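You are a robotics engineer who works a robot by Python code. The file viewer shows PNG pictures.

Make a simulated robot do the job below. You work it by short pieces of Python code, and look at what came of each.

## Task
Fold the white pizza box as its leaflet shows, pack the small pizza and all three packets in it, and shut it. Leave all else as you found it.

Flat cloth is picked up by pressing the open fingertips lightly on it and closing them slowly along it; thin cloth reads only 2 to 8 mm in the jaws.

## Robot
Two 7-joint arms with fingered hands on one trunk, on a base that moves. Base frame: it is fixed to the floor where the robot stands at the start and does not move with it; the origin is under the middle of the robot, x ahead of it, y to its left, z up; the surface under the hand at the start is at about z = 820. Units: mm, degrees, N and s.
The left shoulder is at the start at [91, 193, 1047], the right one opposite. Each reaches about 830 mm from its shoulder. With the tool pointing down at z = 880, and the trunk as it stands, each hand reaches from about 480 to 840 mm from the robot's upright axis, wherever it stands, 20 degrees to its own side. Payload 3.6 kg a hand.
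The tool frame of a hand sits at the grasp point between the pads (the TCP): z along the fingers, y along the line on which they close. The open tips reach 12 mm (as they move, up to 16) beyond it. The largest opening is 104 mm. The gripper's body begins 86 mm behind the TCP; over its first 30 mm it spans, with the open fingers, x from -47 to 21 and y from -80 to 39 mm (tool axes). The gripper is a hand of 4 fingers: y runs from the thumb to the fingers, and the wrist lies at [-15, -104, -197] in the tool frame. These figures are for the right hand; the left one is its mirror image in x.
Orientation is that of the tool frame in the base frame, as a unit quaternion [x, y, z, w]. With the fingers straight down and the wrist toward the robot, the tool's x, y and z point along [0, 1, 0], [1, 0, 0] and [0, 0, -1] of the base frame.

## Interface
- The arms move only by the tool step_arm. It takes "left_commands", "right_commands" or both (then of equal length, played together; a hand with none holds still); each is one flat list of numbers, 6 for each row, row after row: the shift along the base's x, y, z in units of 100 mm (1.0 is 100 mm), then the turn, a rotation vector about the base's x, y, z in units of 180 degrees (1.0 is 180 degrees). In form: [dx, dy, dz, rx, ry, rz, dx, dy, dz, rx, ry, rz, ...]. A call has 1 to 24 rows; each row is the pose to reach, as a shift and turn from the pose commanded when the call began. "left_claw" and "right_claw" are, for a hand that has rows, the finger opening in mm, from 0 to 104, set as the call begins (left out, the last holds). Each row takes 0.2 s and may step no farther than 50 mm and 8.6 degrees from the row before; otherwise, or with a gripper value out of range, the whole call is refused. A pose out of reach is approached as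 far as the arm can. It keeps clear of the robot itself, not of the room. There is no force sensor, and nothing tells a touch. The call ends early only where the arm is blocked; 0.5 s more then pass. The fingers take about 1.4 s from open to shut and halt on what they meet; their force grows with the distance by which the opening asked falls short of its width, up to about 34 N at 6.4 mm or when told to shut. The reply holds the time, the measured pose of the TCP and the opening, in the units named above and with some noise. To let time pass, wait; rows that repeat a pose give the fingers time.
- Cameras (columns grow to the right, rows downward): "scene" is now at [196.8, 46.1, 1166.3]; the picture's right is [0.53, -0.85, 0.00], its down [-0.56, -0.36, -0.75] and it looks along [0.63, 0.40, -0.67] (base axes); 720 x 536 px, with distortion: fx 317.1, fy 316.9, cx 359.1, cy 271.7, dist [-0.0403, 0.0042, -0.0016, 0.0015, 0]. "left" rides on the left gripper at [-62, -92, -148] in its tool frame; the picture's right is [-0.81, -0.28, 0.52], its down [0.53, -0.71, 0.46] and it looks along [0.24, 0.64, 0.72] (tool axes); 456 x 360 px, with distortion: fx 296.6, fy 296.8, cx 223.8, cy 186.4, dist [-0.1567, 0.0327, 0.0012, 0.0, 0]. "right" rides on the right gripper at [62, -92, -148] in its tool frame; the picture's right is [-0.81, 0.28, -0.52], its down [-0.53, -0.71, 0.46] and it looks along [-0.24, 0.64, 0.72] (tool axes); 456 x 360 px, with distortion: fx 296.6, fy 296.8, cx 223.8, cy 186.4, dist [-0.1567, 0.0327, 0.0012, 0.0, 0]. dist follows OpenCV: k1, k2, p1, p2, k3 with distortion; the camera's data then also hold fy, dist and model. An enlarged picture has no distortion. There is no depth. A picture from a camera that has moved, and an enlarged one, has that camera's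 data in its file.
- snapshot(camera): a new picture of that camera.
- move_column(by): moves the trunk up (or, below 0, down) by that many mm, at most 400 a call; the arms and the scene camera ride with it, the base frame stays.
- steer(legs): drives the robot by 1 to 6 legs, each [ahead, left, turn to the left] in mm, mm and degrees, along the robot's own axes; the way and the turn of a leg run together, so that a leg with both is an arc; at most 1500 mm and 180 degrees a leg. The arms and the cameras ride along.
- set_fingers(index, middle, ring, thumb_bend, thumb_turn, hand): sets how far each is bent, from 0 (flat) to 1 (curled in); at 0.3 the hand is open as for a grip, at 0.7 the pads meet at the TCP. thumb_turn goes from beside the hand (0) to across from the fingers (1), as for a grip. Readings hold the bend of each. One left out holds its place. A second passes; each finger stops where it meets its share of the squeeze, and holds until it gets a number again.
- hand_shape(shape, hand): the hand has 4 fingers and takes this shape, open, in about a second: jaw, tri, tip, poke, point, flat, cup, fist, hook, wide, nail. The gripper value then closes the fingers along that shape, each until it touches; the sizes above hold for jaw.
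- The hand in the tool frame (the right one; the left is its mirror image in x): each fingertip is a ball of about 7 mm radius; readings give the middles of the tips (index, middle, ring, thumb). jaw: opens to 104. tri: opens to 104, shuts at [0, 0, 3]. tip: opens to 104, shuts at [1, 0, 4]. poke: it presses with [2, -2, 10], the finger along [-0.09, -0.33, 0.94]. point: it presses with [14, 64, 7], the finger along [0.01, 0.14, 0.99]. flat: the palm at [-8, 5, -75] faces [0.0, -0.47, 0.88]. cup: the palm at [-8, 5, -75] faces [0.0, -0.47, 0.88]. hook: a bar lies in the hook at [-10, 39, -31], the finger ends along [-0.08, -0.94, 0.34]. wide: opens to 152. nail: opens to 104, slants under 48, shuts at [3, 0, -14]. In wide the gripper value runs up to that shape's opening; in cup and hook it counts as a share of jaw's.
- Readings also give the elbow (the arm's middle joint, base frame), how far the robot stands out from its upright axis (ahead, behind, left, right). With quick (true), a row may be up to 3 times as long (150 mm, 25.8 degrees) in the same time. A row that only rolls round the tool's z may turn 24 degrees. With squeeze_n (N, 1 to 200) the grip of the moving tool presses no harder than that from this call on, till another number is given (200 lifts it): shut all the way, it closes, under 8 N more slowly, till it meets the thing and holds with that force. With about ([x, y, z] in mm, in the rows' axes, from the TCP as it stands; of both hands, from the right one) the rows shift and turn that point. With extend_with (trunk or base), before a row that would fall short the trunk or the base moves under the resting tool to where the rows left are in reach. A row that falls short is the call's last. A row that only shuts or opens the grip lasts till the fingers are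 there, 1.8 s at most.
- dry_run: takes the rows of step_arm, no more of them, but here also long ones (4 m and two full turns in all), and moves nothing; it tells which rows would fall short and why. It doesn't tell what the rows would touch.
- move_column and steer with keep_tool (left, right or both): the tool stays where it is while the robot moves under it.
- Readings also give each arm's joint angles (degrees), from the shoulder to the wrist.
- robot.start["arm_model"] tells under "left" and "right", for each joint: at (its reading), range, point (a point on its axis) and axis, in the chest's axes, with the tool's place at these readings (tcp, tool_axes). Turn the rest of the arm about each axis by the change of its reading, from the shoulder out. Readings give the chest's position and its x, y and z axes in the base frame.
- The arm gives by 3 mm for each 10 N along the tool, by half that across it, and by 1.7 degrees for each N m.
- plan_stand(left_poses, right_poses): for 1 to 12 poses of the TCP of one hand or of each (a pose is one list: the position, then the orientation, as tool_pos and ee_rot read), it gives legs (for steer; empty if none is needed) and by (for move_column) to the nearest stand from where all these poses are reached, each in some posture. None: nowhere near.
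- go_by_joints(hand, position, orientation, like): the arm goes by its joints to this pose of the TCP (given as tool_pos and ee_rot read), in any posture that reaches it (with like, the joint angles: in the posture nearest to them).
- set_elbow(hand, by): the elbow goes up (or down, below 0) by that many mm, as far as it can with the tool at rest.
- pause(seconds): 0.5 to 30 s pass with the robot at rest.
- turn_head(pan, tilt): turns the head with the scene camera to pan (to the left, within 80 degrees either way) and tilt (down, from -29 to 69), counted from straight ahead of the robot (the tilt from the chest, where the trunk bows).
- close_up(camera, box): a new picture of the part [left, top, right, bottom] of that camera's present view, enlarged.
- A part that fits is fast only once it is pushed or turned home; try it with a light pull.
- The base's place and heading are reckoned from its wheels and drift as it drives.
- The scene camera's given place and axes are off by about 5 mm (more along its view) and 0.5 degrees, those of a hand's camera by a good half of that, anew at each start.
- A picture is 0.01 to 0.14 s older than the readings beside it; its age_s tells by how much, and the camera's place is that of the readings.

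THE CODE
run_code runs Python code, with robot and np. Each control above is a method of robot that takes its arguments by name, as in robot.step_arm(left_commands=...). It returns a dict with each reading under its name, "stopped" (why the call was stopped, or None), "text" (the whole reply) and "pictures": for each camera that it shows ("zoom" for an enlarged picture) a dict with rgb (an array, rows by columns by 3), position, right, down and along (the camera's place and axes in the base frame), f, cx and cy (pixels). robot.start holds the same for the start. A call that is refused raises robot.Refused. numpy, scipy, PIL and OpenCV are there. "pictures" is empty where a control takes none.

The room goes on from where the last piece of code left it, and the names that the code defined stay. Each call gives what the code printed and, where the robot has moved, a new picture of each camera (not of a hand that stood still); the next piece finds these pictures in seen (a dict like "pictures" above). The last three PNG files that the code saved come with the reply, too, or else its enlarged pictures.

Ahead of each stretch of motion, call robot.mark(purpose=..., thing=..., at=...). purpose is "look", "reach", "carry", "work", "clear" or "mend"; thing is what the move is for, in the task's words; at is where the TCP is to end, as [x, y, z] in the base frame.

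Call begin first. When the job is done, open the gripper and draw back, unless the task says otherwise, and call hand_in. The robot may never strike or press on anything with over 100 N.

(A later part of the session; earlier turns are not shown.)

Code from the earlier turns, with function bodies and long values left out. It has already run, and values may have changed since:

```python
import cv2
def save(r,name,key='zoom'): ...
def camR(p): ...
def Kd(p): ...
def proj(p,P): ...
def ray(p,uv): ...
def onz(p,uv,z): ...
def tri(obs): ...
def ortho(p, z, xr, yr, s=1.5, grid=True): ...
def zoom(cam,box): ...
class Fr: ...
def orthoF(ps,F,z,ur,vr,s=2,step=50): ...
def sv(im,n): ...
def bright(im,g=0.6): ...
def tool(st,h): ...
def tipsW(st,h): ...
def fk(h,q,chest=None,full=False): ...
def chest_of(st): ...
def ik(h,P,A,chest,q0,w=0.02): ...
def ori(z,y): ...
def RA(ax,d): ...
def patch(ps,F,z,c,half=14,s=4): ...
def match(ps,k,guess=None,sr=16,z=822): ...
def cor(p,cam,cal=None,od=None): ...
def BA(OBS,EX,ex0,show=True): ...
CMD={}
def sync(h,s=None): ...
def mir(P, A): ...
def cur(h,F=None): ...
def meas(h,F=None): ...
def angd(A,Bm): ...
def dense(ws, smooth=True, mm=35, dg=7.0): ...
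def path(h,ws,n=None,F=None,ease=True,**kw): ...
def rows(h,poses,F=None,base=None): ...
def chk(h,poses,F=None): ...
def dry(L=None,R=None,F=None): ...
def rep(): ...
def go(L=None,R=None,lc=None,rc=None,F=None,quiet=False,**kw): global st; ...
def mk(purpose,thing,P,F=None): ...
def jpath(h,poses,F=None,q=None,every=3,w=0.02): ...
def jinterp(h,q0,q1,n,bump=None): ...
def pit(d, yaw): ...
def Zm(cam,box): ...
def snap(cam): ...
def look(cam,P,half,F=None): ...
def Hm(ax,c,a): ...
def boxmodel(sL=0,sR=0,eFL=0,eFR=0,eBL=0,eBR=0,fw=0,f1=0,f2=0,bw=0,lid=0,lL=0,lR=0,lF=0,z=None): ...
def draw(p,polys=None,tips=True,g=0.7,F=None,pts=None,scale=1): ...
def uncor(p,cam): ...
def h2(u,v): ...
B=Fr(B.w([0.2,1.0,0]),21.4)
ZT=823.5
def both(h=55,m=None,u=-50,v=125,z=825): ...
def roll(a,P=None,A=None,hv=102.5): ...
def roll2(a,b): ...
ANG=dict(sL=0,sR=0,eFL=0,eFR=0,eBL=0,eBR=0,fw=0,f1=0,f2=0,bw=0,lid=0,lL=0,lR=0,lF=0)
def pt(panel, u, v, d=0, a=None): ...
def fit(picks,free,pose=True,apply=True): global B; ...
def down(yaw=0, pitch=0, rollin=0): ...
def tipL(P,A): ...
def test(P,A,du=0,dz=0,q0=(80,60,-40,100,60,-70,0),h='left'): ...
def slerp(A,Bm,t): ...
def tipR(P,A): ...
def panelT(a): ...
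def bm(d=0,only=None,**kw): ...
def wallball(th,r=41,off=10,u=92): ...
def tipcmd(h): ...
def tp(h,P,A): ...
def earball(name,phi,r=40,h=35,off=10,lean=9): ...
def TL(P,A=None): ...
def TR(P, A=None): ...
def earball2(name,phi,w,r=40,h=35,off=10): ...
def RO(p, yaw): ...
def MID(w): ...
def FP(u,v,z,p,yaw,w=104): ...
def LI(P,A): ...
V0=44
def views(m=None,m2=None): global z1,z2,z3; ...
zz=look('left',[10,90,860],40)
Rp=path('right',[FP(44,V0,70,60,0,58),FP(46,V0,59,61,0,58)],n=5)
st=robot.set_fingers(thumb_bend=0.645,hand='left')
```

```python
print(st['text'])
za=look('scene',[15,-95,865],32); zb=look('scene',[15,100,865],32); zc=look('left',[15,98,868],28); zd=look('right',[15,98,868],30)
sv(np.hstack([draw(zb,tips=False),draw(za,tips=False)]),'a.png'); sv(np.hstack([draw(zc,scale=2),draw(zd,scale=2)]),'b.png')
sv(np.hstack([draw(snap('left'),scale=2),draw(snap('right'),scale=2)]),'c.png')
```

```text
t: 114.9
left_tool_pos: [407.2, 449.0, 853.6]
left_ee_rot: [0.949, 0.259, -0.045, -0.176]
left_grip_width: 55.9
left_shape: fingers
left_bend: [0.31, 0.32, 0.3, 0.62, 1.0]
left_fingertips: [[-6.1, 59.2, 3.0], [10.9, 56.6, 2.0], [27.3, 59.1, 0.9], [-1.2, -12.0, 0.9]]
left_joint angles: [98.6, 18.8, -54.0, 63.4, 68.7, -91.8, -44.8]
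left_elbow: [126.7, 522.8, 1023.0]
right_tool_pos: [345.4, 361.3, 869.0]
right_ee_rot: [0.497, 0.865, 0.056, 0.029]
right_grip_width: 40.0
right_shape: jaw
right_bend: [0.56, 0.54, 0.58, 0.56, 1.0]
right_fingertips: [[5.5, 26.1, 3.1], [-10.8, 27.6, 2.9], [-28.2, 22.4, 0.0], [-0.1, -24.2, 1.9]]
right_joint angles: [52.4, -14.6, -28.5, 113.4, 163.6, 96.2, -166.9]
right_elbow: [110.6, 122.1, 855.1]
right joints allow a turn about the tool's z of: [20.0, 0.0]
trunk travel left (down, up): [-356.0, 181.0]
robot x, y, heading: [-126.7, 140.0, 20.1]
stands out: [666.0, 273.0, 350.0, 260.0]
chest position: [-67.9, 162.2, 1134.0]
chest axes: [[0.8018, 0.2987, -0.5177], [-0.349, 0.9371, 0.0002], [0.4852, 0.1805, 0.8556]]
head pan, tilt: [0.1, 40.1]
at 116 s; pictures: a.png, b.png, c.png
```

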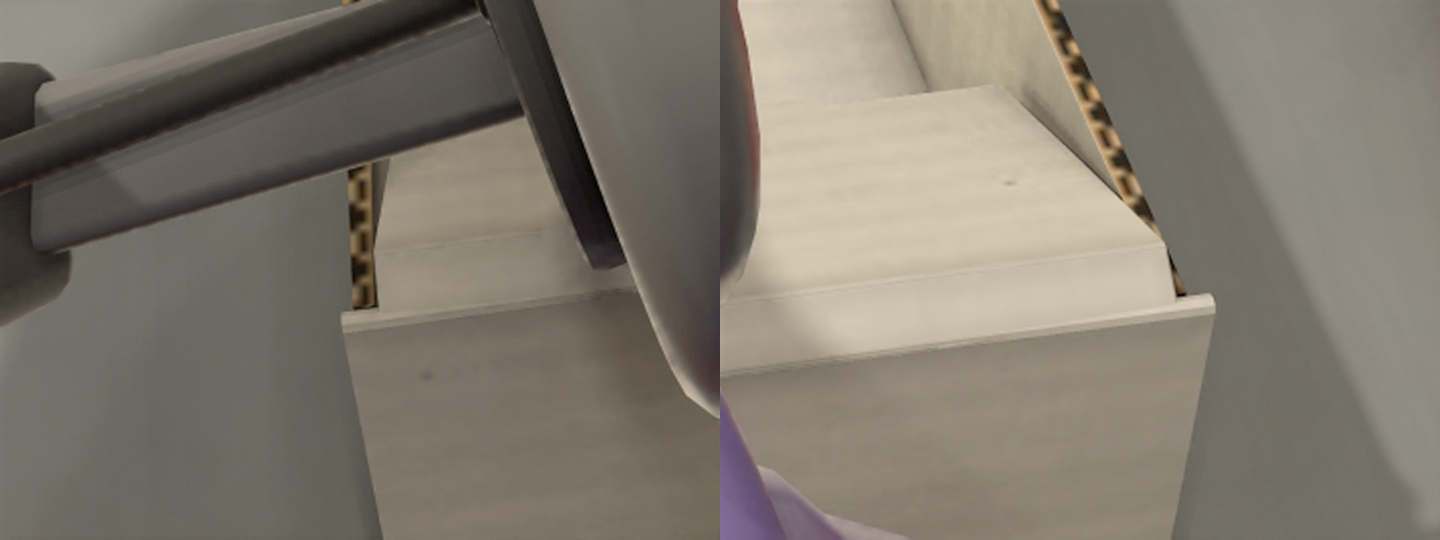

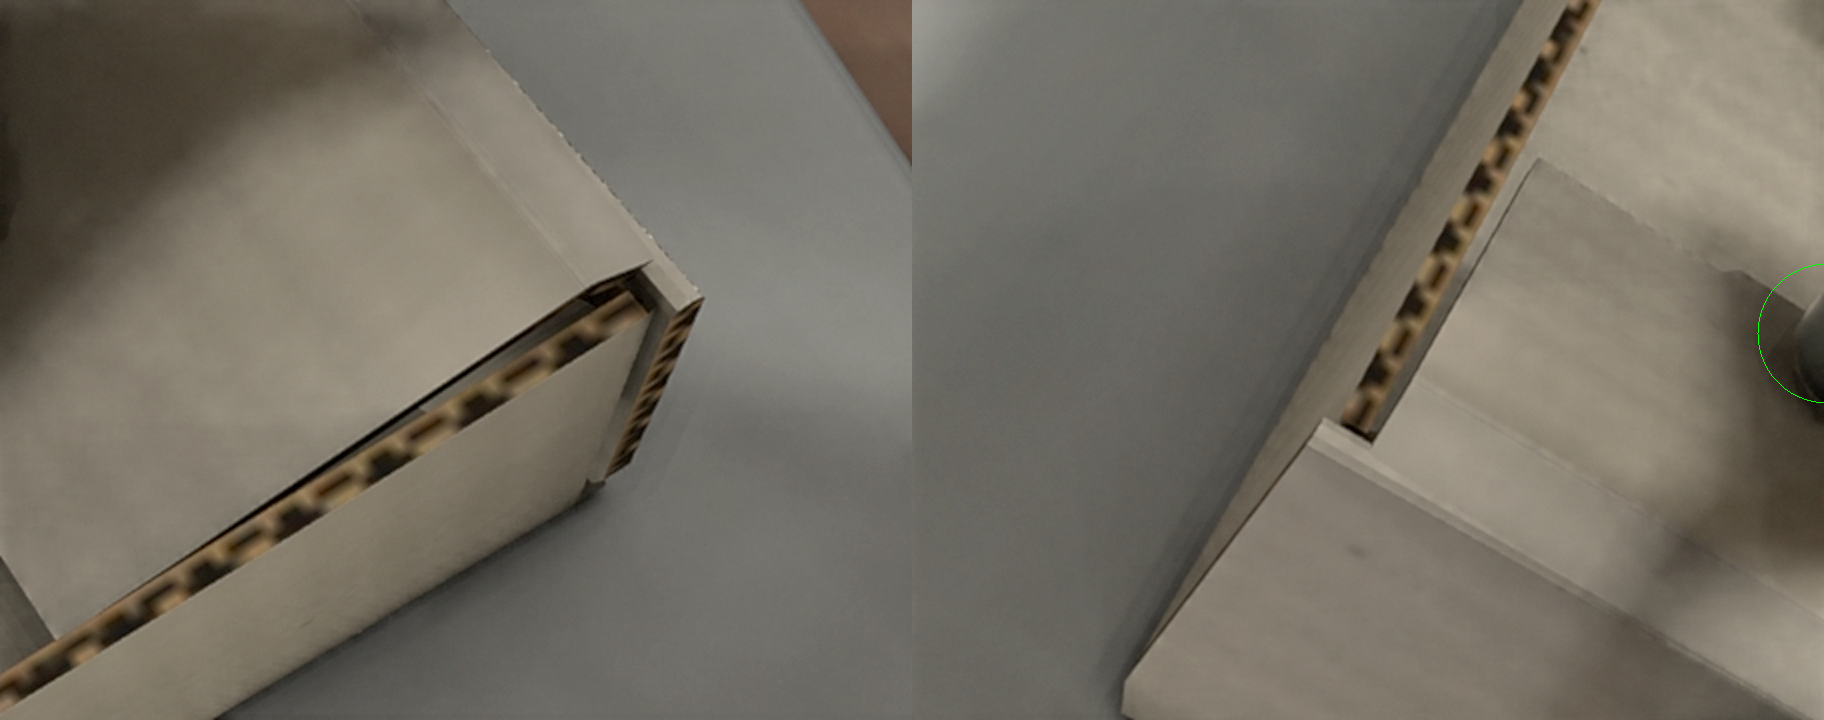

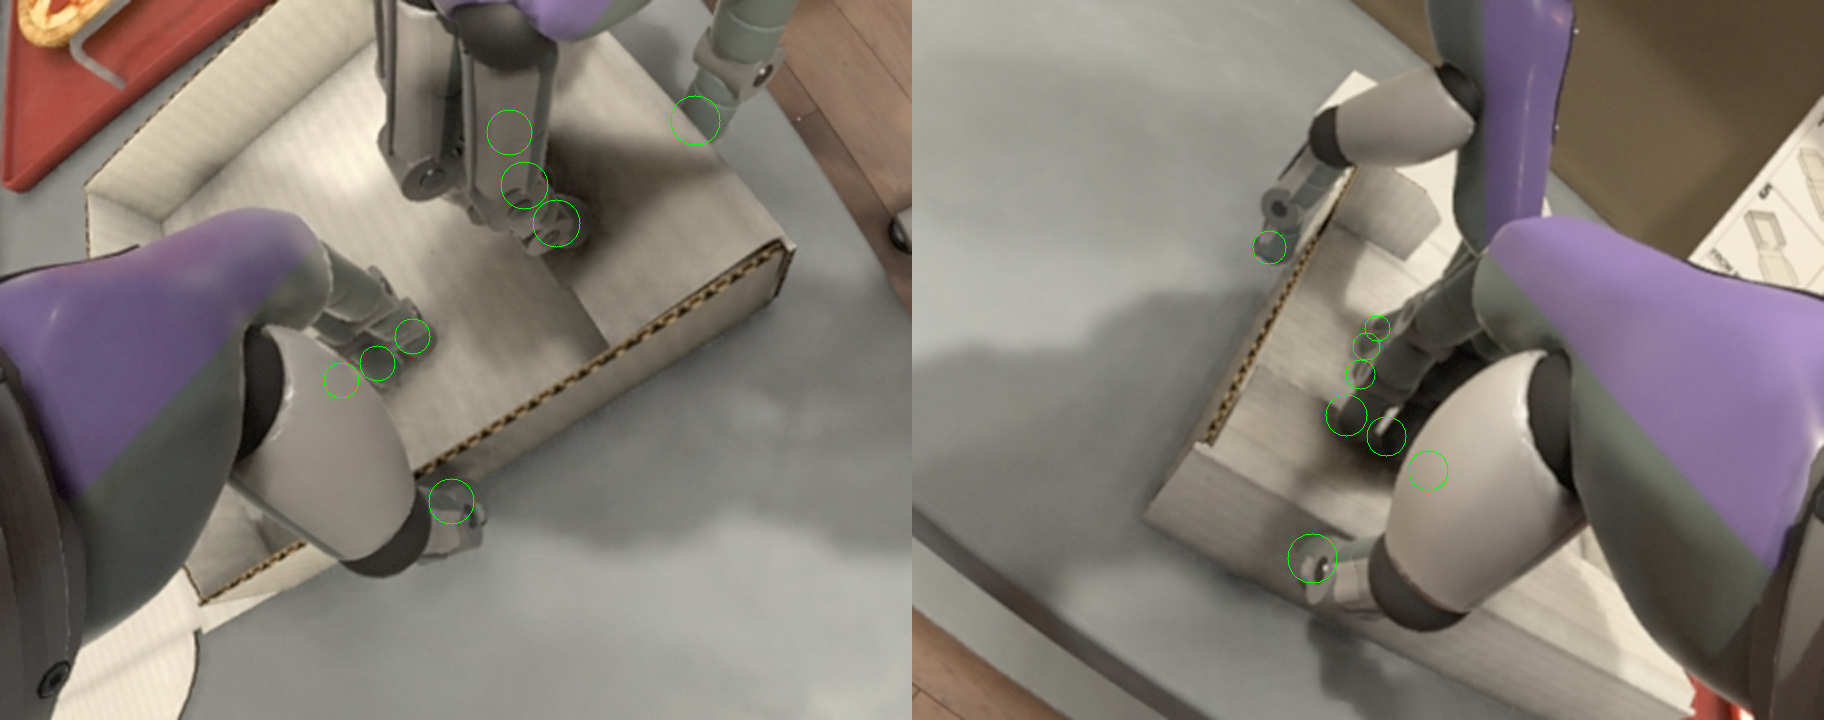

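```python
go(None,[FP(34,V0,34,82,0,30),FP(29,V0,34,80,0,26),FP(28,V0,34,80,0,25)],rc=25)
print(st['right_fingertips'],B.l(tipsW(st,'right'))-[0,0,ZT])
def views2():
    za=look('scene',[15,-80,855],45); zc=look('left',[15,70,855],50)
    sv(np.hstack([cv2.resize(draw(zc,scale=2),(684,540)),draw(za,tips=False)]),'a.png')
views2()
```

```text
left P [115.5 100.4 853.5] err [-0.1 -2.8  4.6] 1.3 w 56.3 q [ 99  19 -54  64  69 -92 -45] el [ -91.  305. 1023.]
right P [ 12.1  56.2 866.8] err [4.3 1.2 8.8] 1.4 w 39.7 q [  50  -10  -32  117  163   93 -163] el [-322.  -49.  844.]
[[5.4, 27.7, 4.3], [-10.8, 31.1, 3.7], [-28.0, 25.1, 0.8], [-0.3, -21.7, 1.7]] [[40.1 61.7 44.6]
 [43.4 45.5 45.8]
 [37.  28.3 47.5]
 [-8.8 55.8 37.3]]
at 117 s; pictures: scene, right, a.png
```

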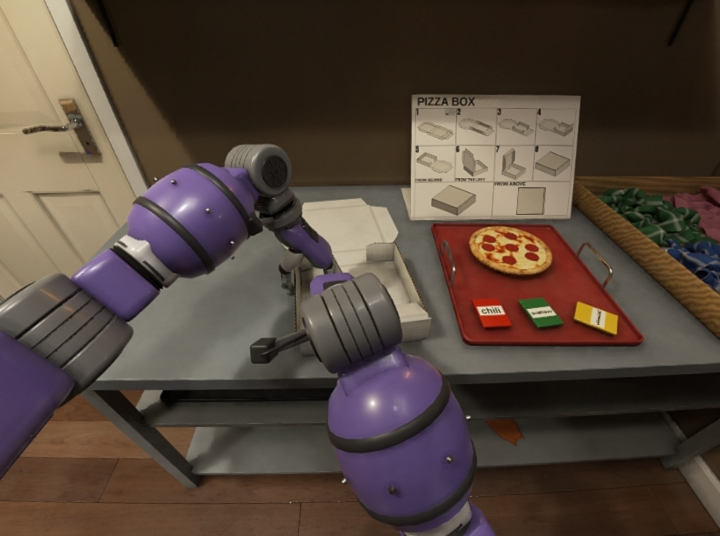

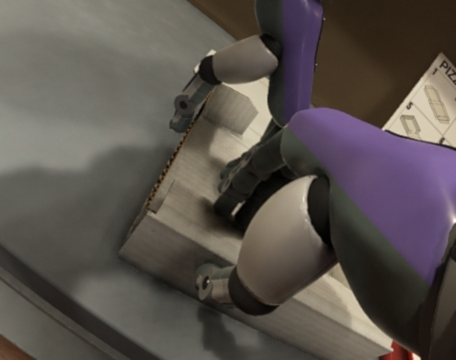

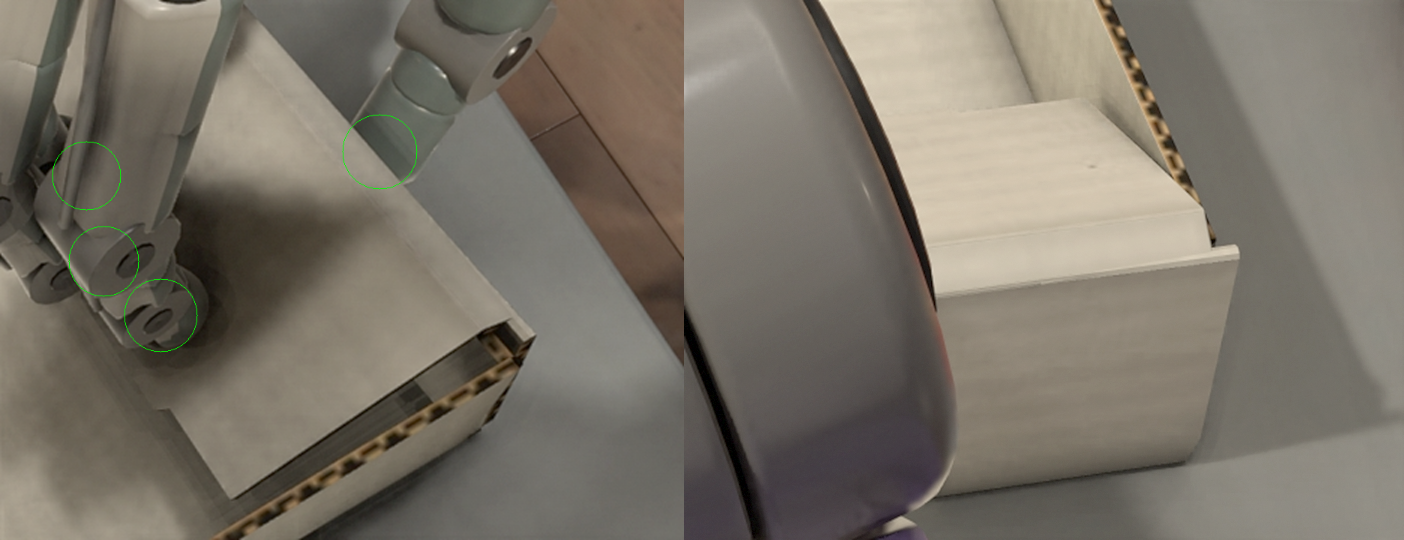

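```python
mk('mend','white pizza box: inner front wall and right ear',FP(22,V0,83,60,0,56)[0])
go(None,[FP(41,V0,45,76,0,44),FP(41,V0,54,70,0,52),FP(38,V0,64,64,0,56),FP(32,V0,74,60,0,56),FP(25,V0,81,60,0,56),FP(20,V0,84,60,0,56)],rc=56)
print(B.l(tipsW(st,'right'))-[0,0,ZT])
za=look('scene',[15,-80,860],45); zc=look('left',[15,30,860],70)
sv(np.hstack([cv2.resize(draw(zc,scale=2),(684,540)),draw(za,tips=False)]),'a.png')
```

```text
left P [115.6 100.4 853.5] err [ 0.1 -2.8  4.6] 1.2 w 56.3 q [ 99  19 -54  64  69 -92 -45] el [ -91.  305. 1023.]
right P [ -9.5  57.9 895.1] err [3.1 2.9 1.8] 0.1 w 56.6 q [  50    7  -49  129  156   84 -143] el [-339. -136.  830.]
[[ 22.8  64.4  85.6]
 [ 24.1  46.4  85.7]
 [ 22.2  30.4  89. ]
 [-38.8  57.3  50.8]]
at 118 s; pictures: scene, right, a.png
```

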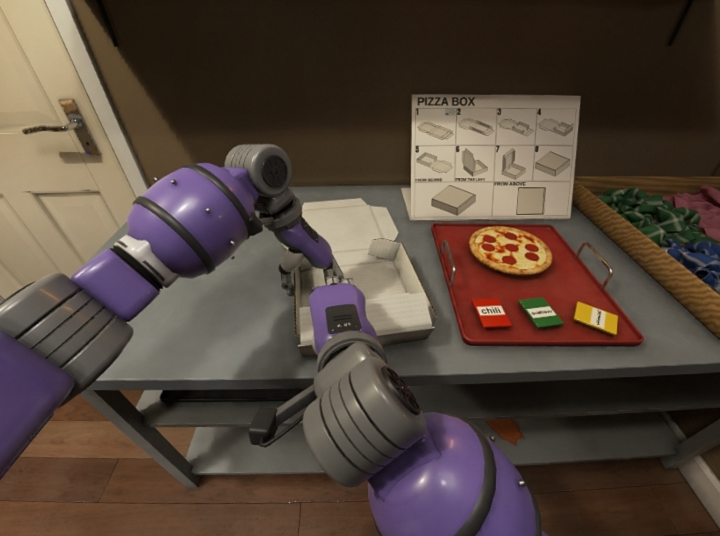

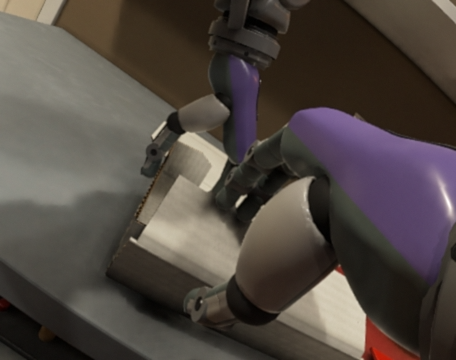

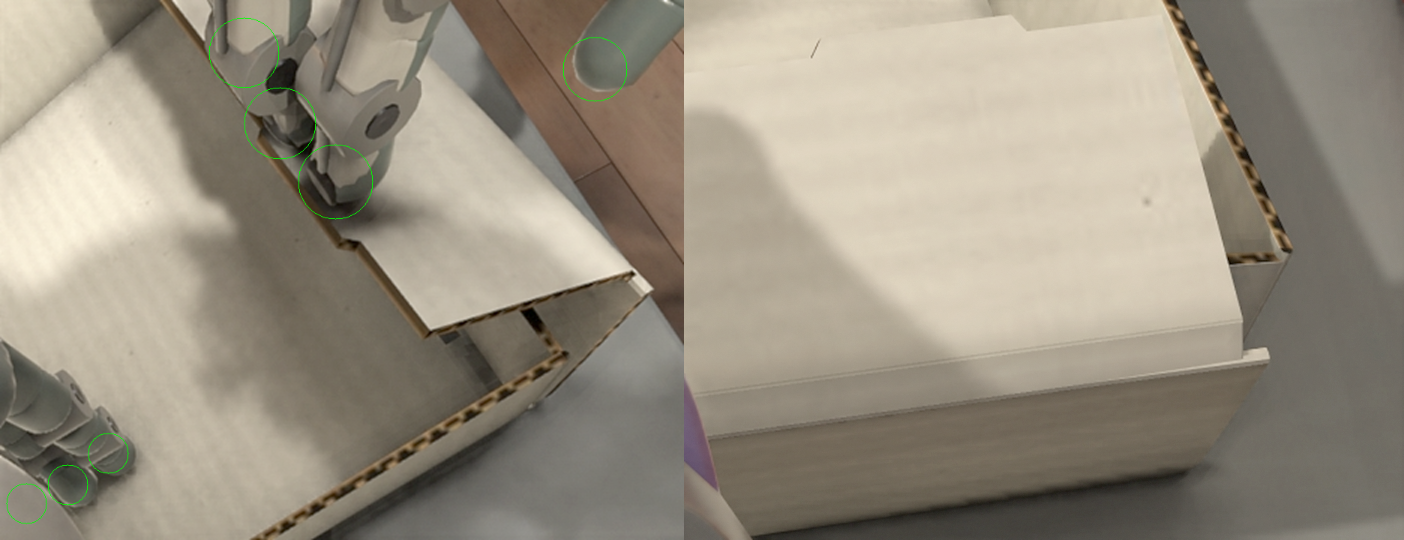

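```python
sync('right'); CMD['right']=(CMD['right'][0]+[0,0,-0.7],CMD['right'][1])
def TF(t,f,v=None):
    # thumb and middle fingertip centres (u,z) -> pose and opening
    t=np.array(t,float); f=np.array(f,float); d=f-t; w=np.linalg.norm(d)-14.6; p=np.degrees(np.arctan2(d[0],d[1]))
    return FP(f[0],V0 if v is None else v,f[1],p,0,w),w
V0=45
a,w=TF((-12.5,33),(36,84)); print(w)
Rp=path('right',[a],n=6)
seq=[((-12.5,32),(39,71)),((-12.5,30),(40,59)),((-12.5,29),(39,48)),((-12.5,28),(36,37)),((-12,25),(31,28)),((-11,21),(21,21))]
dry(None,Rp+[TF(*s)[0] for s in seq])
mk('work','white pizza box: inner front wall',Rp[-1][0])
go(None,Rp)
print(B.l(tipsW(st,'right'))-[0,0,ZT])
za=look('scene',[15,-80,860],45); zc=look('left',[15,30,860],70)
sv(np.hstack([cv2.resize(draw(zc,scale=2),(684,540)),draw(za,tips=False)]),'a.png')
```

```text
55.77932935173508
every row is in reach
right fingertips at the last pose, as now bent (base frame): [[360.0, 375.0, 845.0], [370.0, 361.0, 845.0], [378.0, 346.0, 849.0], [302.0, 334.0, 846.0]]
left P [115.6 100.4 853.5] err [ 0.1 -2.8  4.6] 1.3 w 56.3 q [ 99  19 -54  64  69 -92 -45] el [ -91.  305. 1023.]
right P [  5.3  53.8 885.9] err [-3.6 -2.2  1.1] 0.1 w 56.0 q [  44   13  -52  124  138   62 -129] el [-378. -163.  826.]
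[[ 32.3  60.3  84.8]
 [ 32.1  42.6  85.7]
 [ 30.7  26.3  88. ]
 [-18.   53.8  33.3]]
at 120 s; pictures: scene, right, a.png
```

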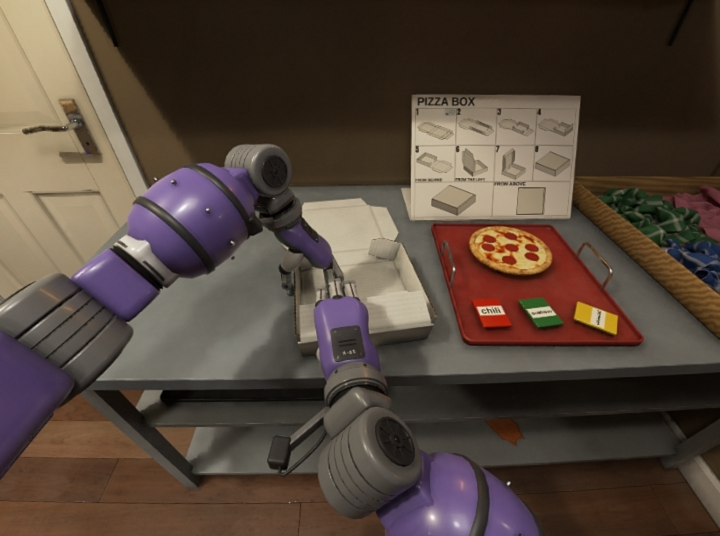

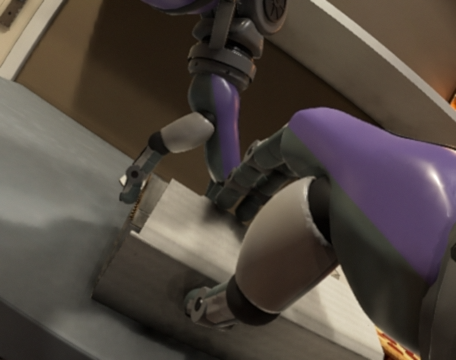

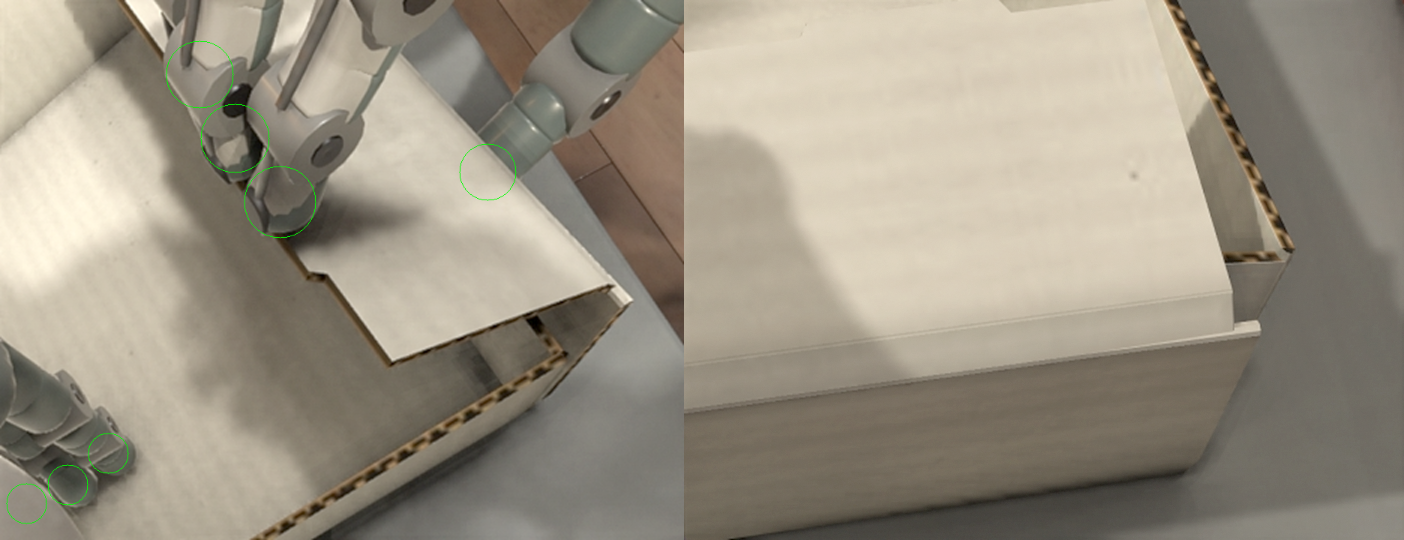

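```python
CMD['right']=(CMD['right'][0]-B.R@np.array([2,2,0.]),CMD['right'][1])
a,w=TF((-8,33),(36,83)); print(w)
go(None,path('right',[a],n=3),rc=w)
print(B.l(tipsW(st,'right'))-[0,0,ZT])
za=look('scene',[15,-80,860],45); zc=look('left',[15,30,860],70)
sv(np.hstack([cv2.resize(draw(zc,scale=2),(684,540)),draw(za,tips=False)]),'a.png')
```

```text
52.00330322138685
left P [115.4 100.5 853.5] err [-0.1 -2.7  4.6] 1.2 w 56.4 q [ 99  19 -54  64  69 -92 -45] el [ -91.  305. 1023.]
right P [  7.9  54.7 885.6] err [-3.1 -1.3  1.5] 0.3 w 53.3 q [  44   13  -53  123  135   60 -127] el [-378. -163.  823.]
[[ 33.1  60.6  84.5]
 [ 34.7  43.1  86.4]
 [ 27.6  26.8  84.3]
 [-13.6  53.2  33.6]]
at 121 s; pictures: scene, a.png
```

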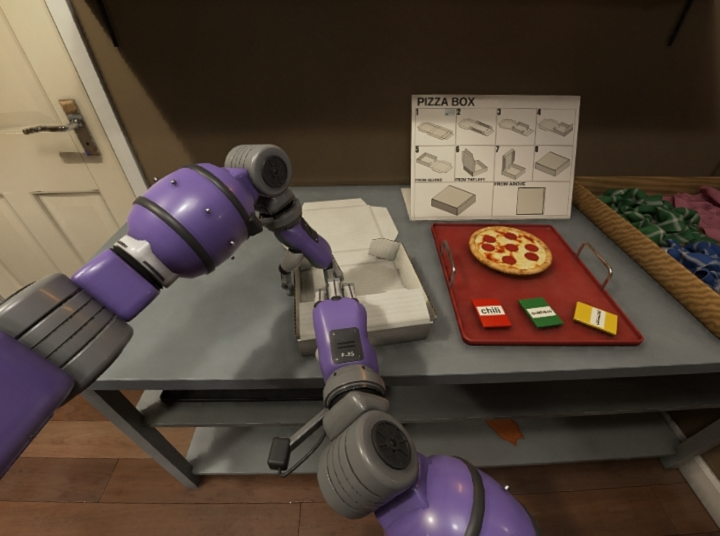

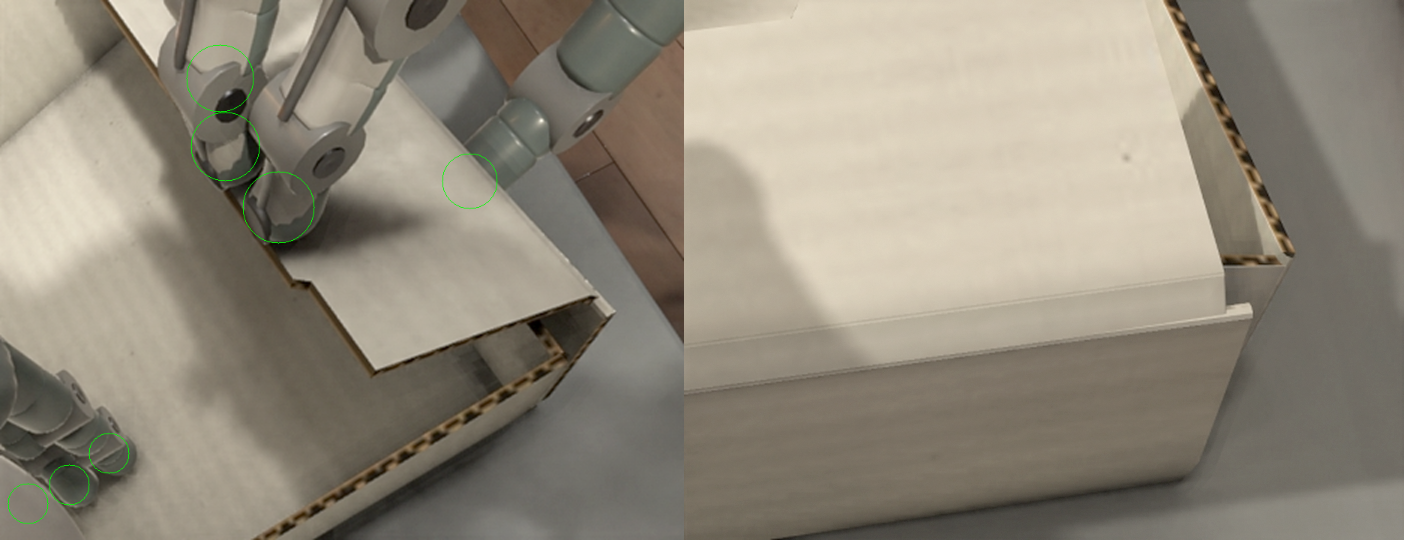

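```python
a1,w1=TF((-6,32),(40,74)); a2,w2=TF((-7,30),(42,60)); print(w1,w2)
go(None,path('right',[a1,a2],n=6),rc=(w1+w2)/2-1.5)
print(B.l(tipsW(st,'right'))-[0,0,ZT])
za=look('scene',[15,-80,860],45); zc=look('left',[15,30,860],70)
sv(np.hstack([cv2.resize(draw(zc,scale=2),(684,540)),draw(za,tips=False)]),'a.png')
```

```text
47.689646009589744 42.854329688892896
left P [115.5 100.4 853.6] err [-0.1 -2.8  4.7] 1.2 w 56.5 q [ 99  19 -54  64  69 -92 -45] el [ -91.  305. 1023.]
right P [ 14.7  55.3 877.8] err [-0.7 -0.7  5.9] 0.6 w 48.0 q [  51    8  -49  123  156   77 -140] el [-333. -143.  834.]
[[45.3 61.2 68.5]
 [46.3 44.5 69. ]
 [39.9 27.4 70.2]
 [-8.  54.5 36.5]]
at 123 s; pictures: scene, right, a.png
```

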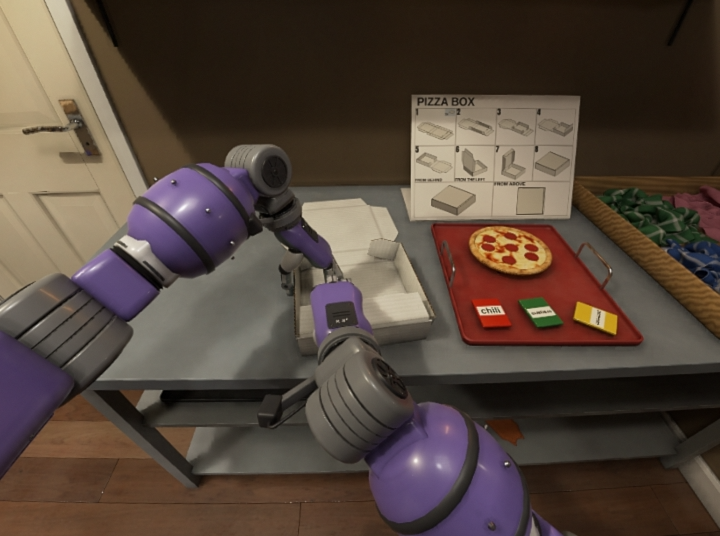

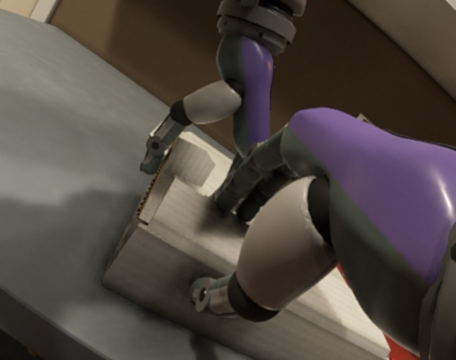

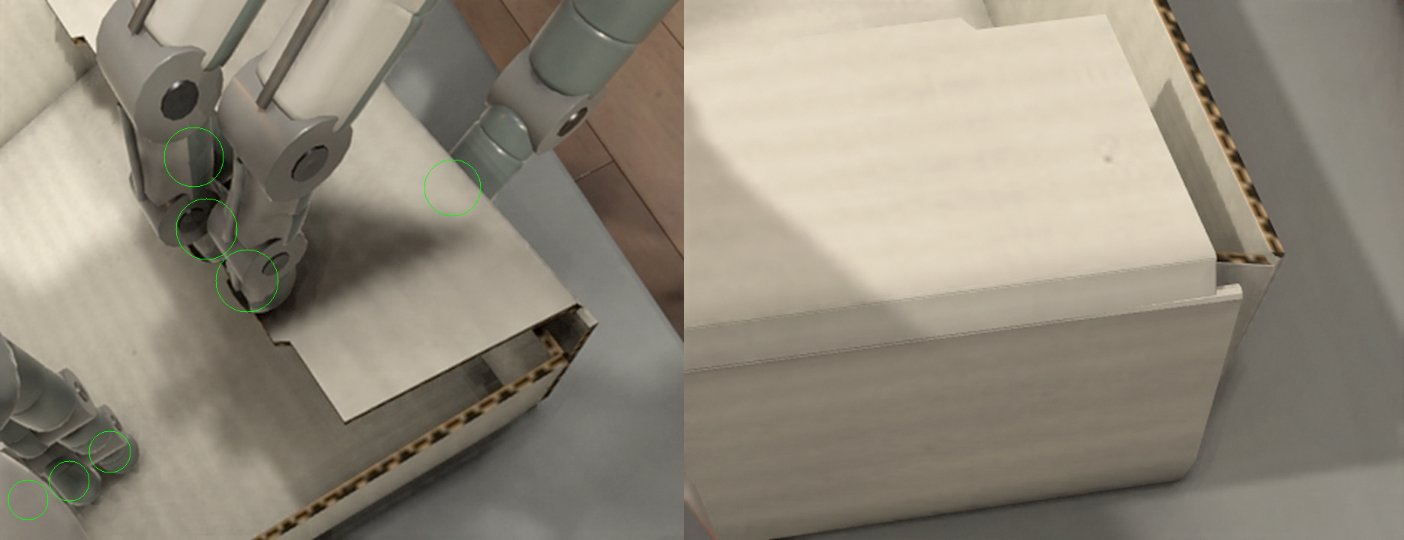

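```python
a1,w1=TF((-7,28),(40,46)); a2,w2=TF((-7,26),(35,34)); print(w1,w2)
go(None,path('right',[a1],n=3),rc=w1,quiet=True)
print(B.l(tipsW(st,'right'))-[0,0,ZT])
za0=look('scene',[15,-80,860],45)
go(None,path('right',[a2],n=3),rc=w2)
print(B.l(tipsW(st,'right'))-[0,0,ZT])
za=look('scene',[15,-80,860],45); zc=look('left',[15,30,860],70)
sv(np.hstack([cv2.resize(draw(zc,scale=2),(684,540)),draw(za,tips=False)]),'a.png'); sv(draw(za0),'b.png')
```

```text
35.72891812864648 28.155116652863896
[[42.9 62.2 53.3]
 [44.6 44.7 54.7]
 [38.6 27.7 56. ]
 [-8.7 54.8 35. ]]
left P [116.  101.5 853.7] err [ 0.4 -1.7  4.8] 1.3 w 56.4 q [ 99  19 -54  64  69 -92 -45] el [ -91.  305. 1023.]
right P [ 11.8  55.7 858.7] err [-1.4 -0.3  1.3] 0.7 w 29.3 q [  50   -9  -33  116  164   93 -162] el [-322.  -57.  840.]
[[30.  60.7 35.8]
 [28.7 44.9 37.5]
 [31.2 29.  39.1]
 [ 2.8 56.6 35.8]]
at 125 s; pictures: scene, right, a.png, b.png
```

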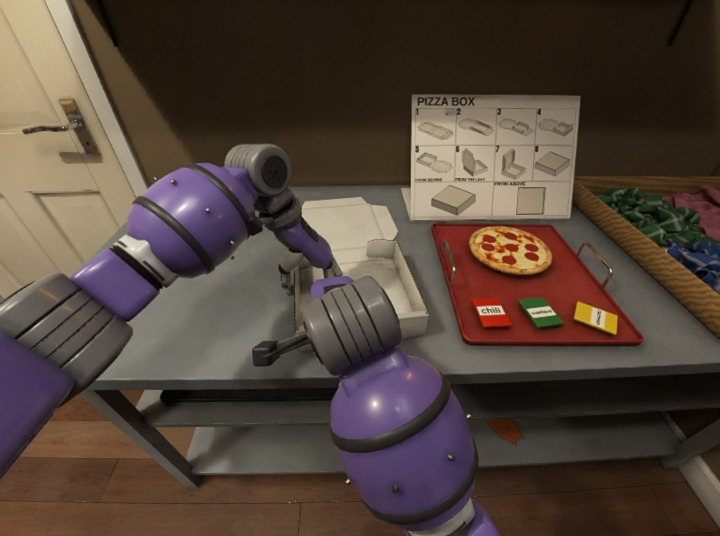

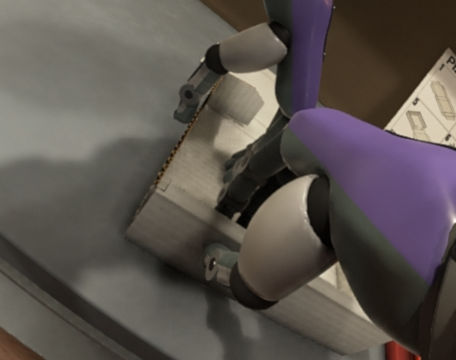

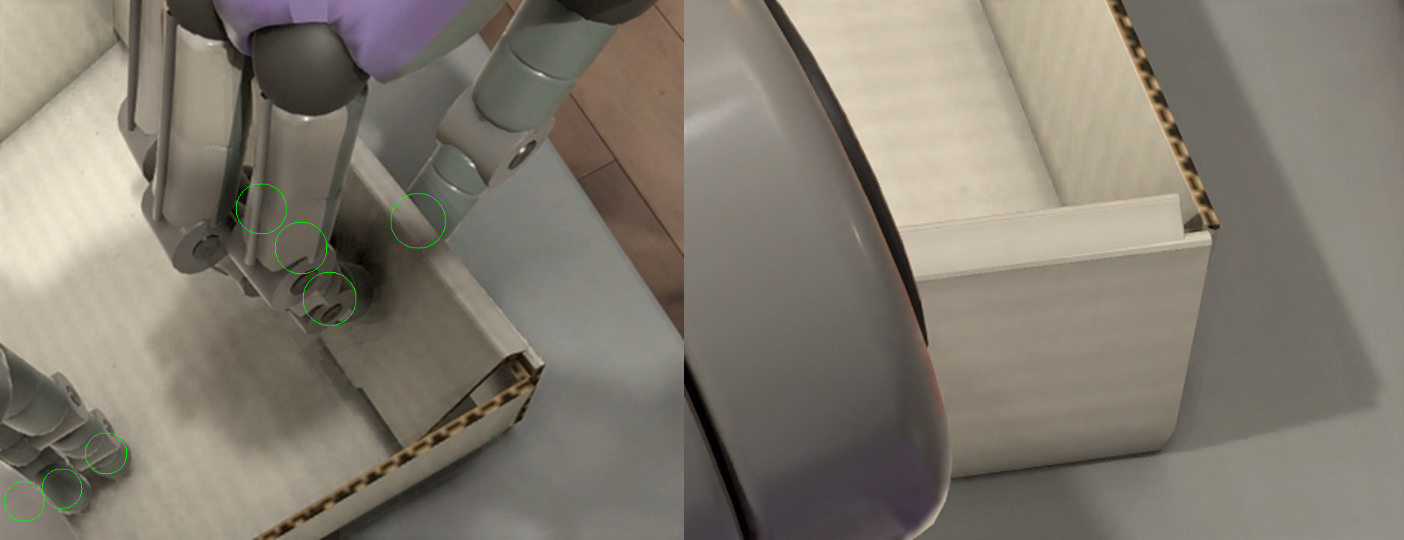

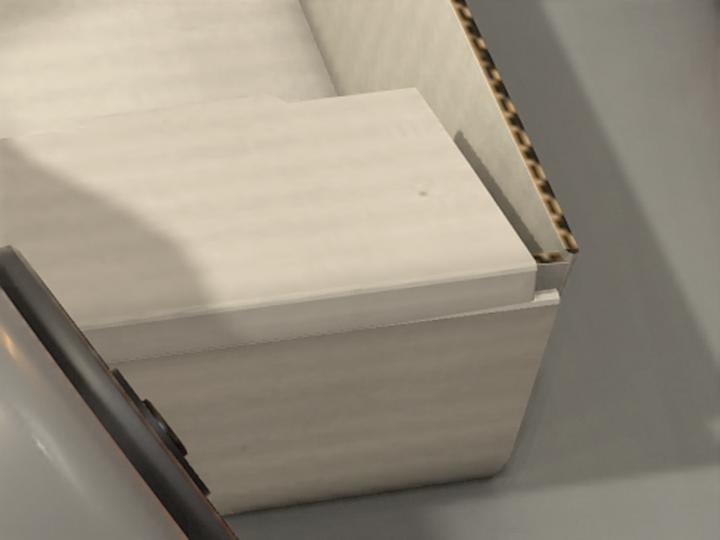

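```python
r=robot.snapshot(camera='scene'); print({k:r[k] for k in r if k.startswith('right_') })
z4=look('scene',[400,0,830],140); z5=look('scene',[110,-100,850],90); zc=look('left',[20,80,850],50); zd=look('right',[10,90,850],50)
sv(np.hstack([draw(z4,bm(),tips=False),draw(z5,bm(sR=88,fw=90,only=['sR','floor','fw']),tips=False)]),'a.png')
sv(np.hstack([draw(zc,scale=2),draw(zd,scale=2)]),'b.png')
```

```text
{}
at 125 s; pictures: a.png, b.png
```

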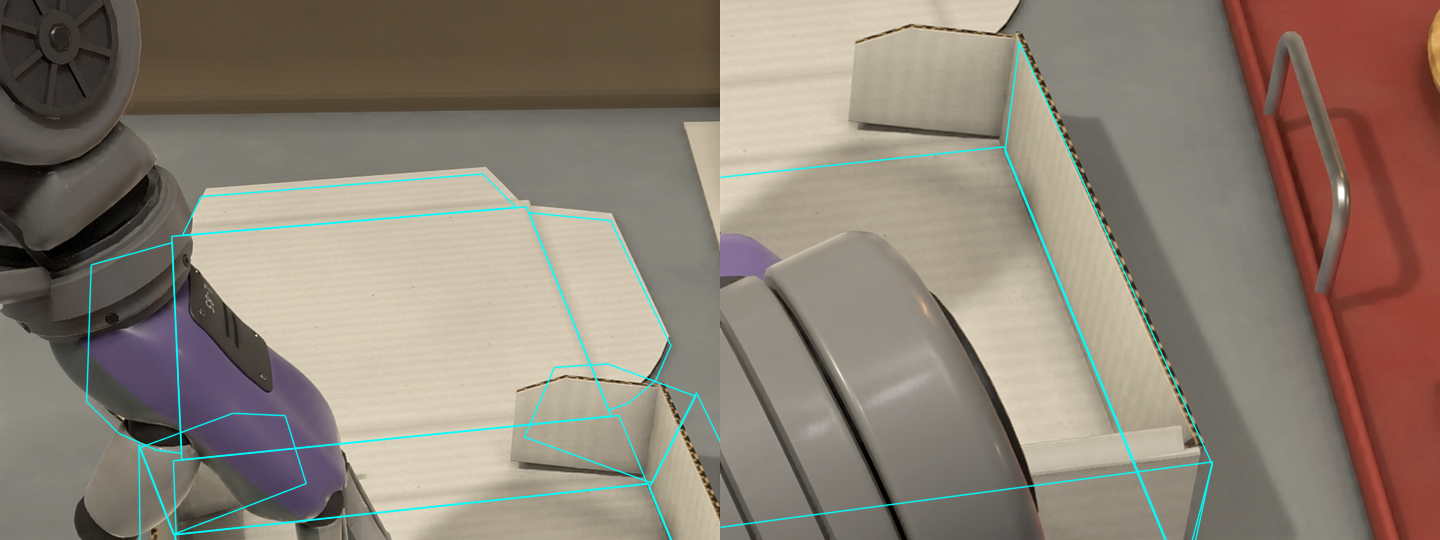

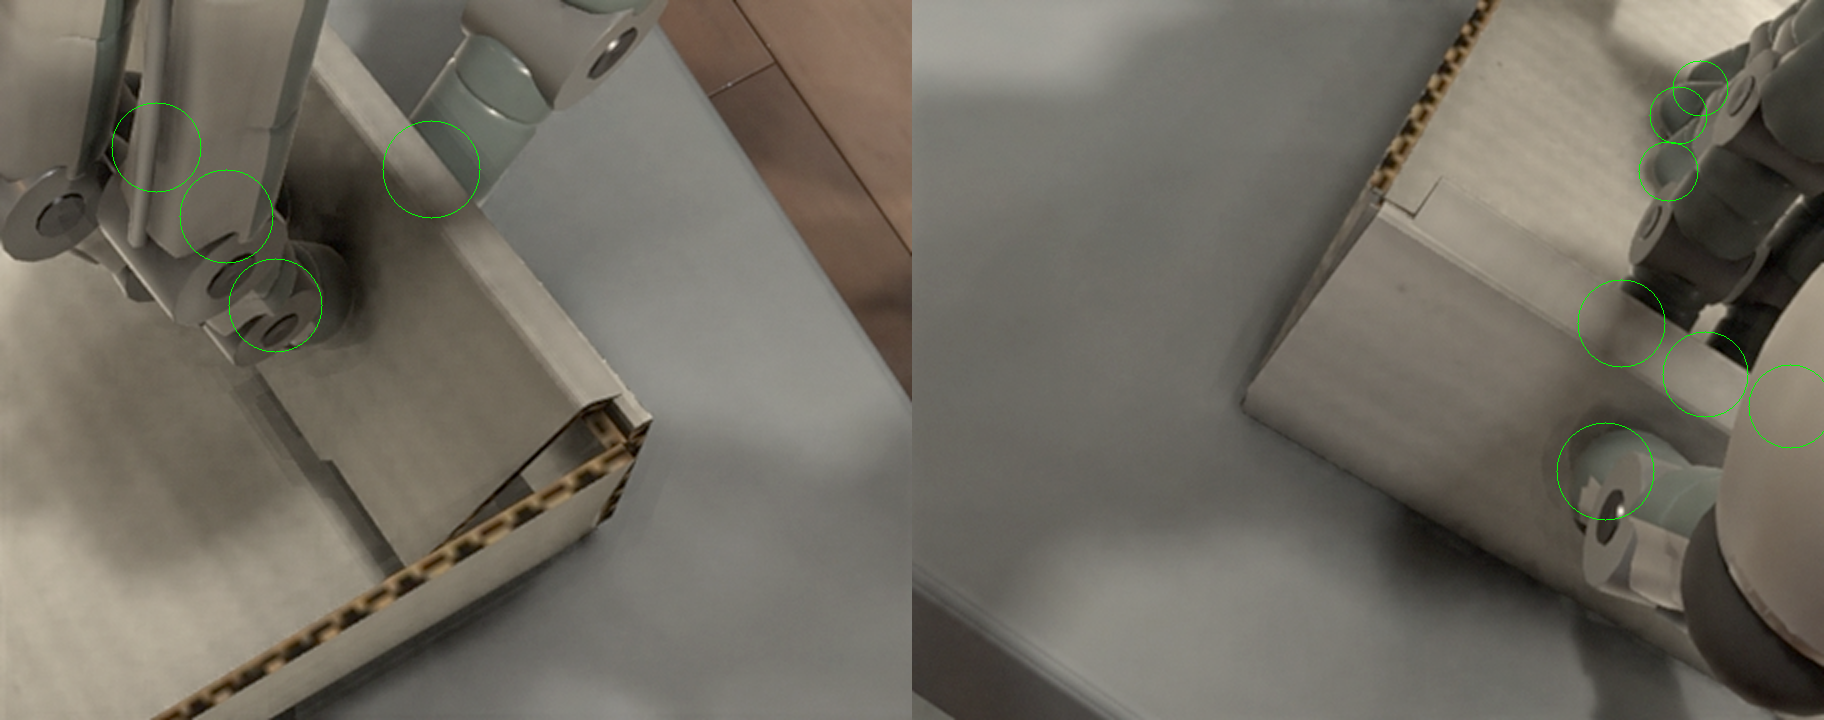

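```python
ANG.update(sR=88,sL=87,fw=90,f1=60,f2=95,eFL=90,eFR=90)
fit([(z4,(207,189),('lF',512,81)),(z4,(486,167),('lF',512,-81)),(z4,(612,214),('lR',445.5,-141)),(z5,(299,34),('sR',210.5,-153.5,1.5)),(z5,(477,446),('sR',1,-153.5,1.5)),
     (za,(1210-684,243),('fw',-53,-103.5,3)),(za,(1164-684,450),('fw',-3,-101,3)),(zc,(326,210),('fw',-53,103.5,3)),(zc,(319,225),('sL',1,153.5,1.5)),(zd,(234,107),('fw',-53,103.5,3)),(zd,(165,202),('fw',-3,101,3)),
     (zc,(164,230),('f2',-108.5,73,3))],['sL','sR','fw','f2','eBR'])
print(B.l(tipsW(st,'right'))-[0,0,ZT],cur('right')[0]-[0,0,ZT],meas('right')[0]-[0,0,ZT])
sv(np.hstack([draw(zc,bm(3),scale=2),draw(zd,bm(3),scale=2)]),'b.png')
```

```text
shift [ 7.   2.3 -0.6] {'sL': np.float64(86.4), 'sR': np.float64(88.8), 'fw': np.float64(90.7), 'f2': np.float64(99.0), 'eBR': np.float64(73.0)} res [0.5 0.8 0.7 0.9 1.3 0.2 1.4 1.8 0.6 2.4 0.4 1.8]
[[22.3 58.7 35.8]
 [21.2 42.8 37.5]
 [23.9 27.  39.1]
 [-4.9 54.3 35.8]] [ 5.6 53.8 33.9] [ 4.2 53.4 35.2]
at 125 s; pictures: b.png
```

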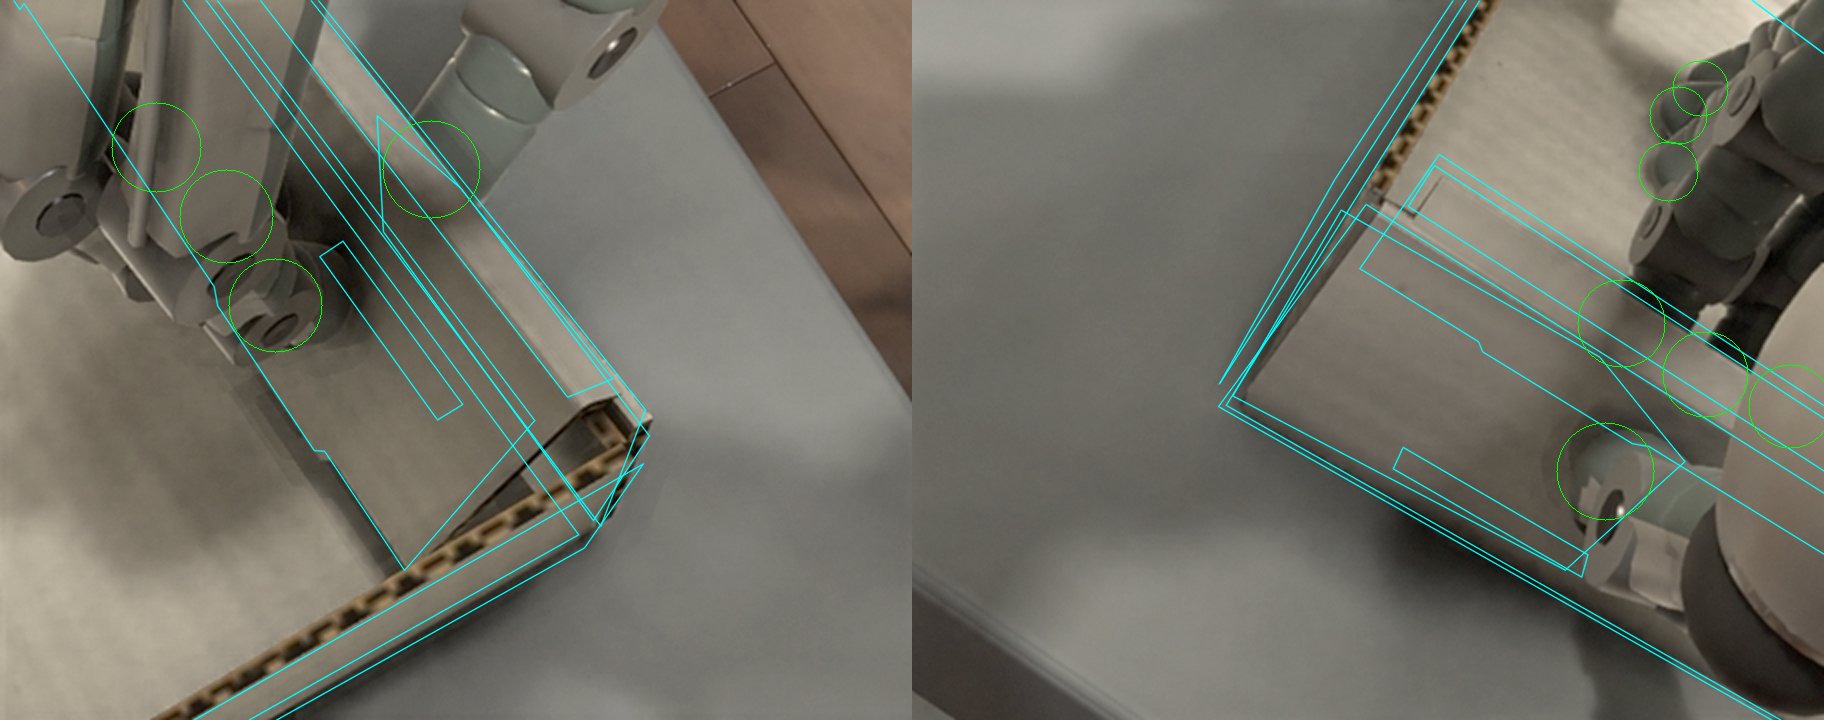

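```python
A=RO(84,0); P=np.array([3.5,54,ZT+27])
Rp=path('right',[(P,A)],n=4)
mk('work','white pizza box: tabs into their slots',P)
go(None,Rp+[Rp[-1]]*2,rc=0)
print(st['text'][:200]); print(B.l(tipsW(st,'right'))-[0,0,ZT])
za=look('scene',[5,-80,855],45); zc=look('left',[10,70,845],45)
sv(np.hstack([cv2.resize(draw(zc,scale=2),(684,540)),draw(za,tips=False)]),'a.png')
```

```text
left P [107.6 100.4 853.8] err [ 0.2 -1.7  4.9] 1.3 w 56.7 q [ 99  19 -54  64  68 -92 -44] el [-101.  302. 1023.]
right P [  2.7  55.3 859.2] err [-0.8  1.3  8.7] 0.9 w 18.4 q [  52  -13  -30  114  164   96 -165] el [-321.  -49.  849.]
t: 126.5
left_tool_pos: [407.2, 450.3, 853.8]
left_ee_rot: [0.948, 0.262, -0.043, -0.178]
left_grip_width: 56.7
left_shape: fingers
left_bend: [0.31, 0.33, 0.3, 0.63, 1.0]
left_fingertips: [[-5.9, 58.
[[15.4 58.4 35.1]
 [16.8 45.  34.9]
 [16.2 27.4 38.8]
 [-5.5 54.2 34.2]]
at 127 s; pictures: scene, right, a.png
```

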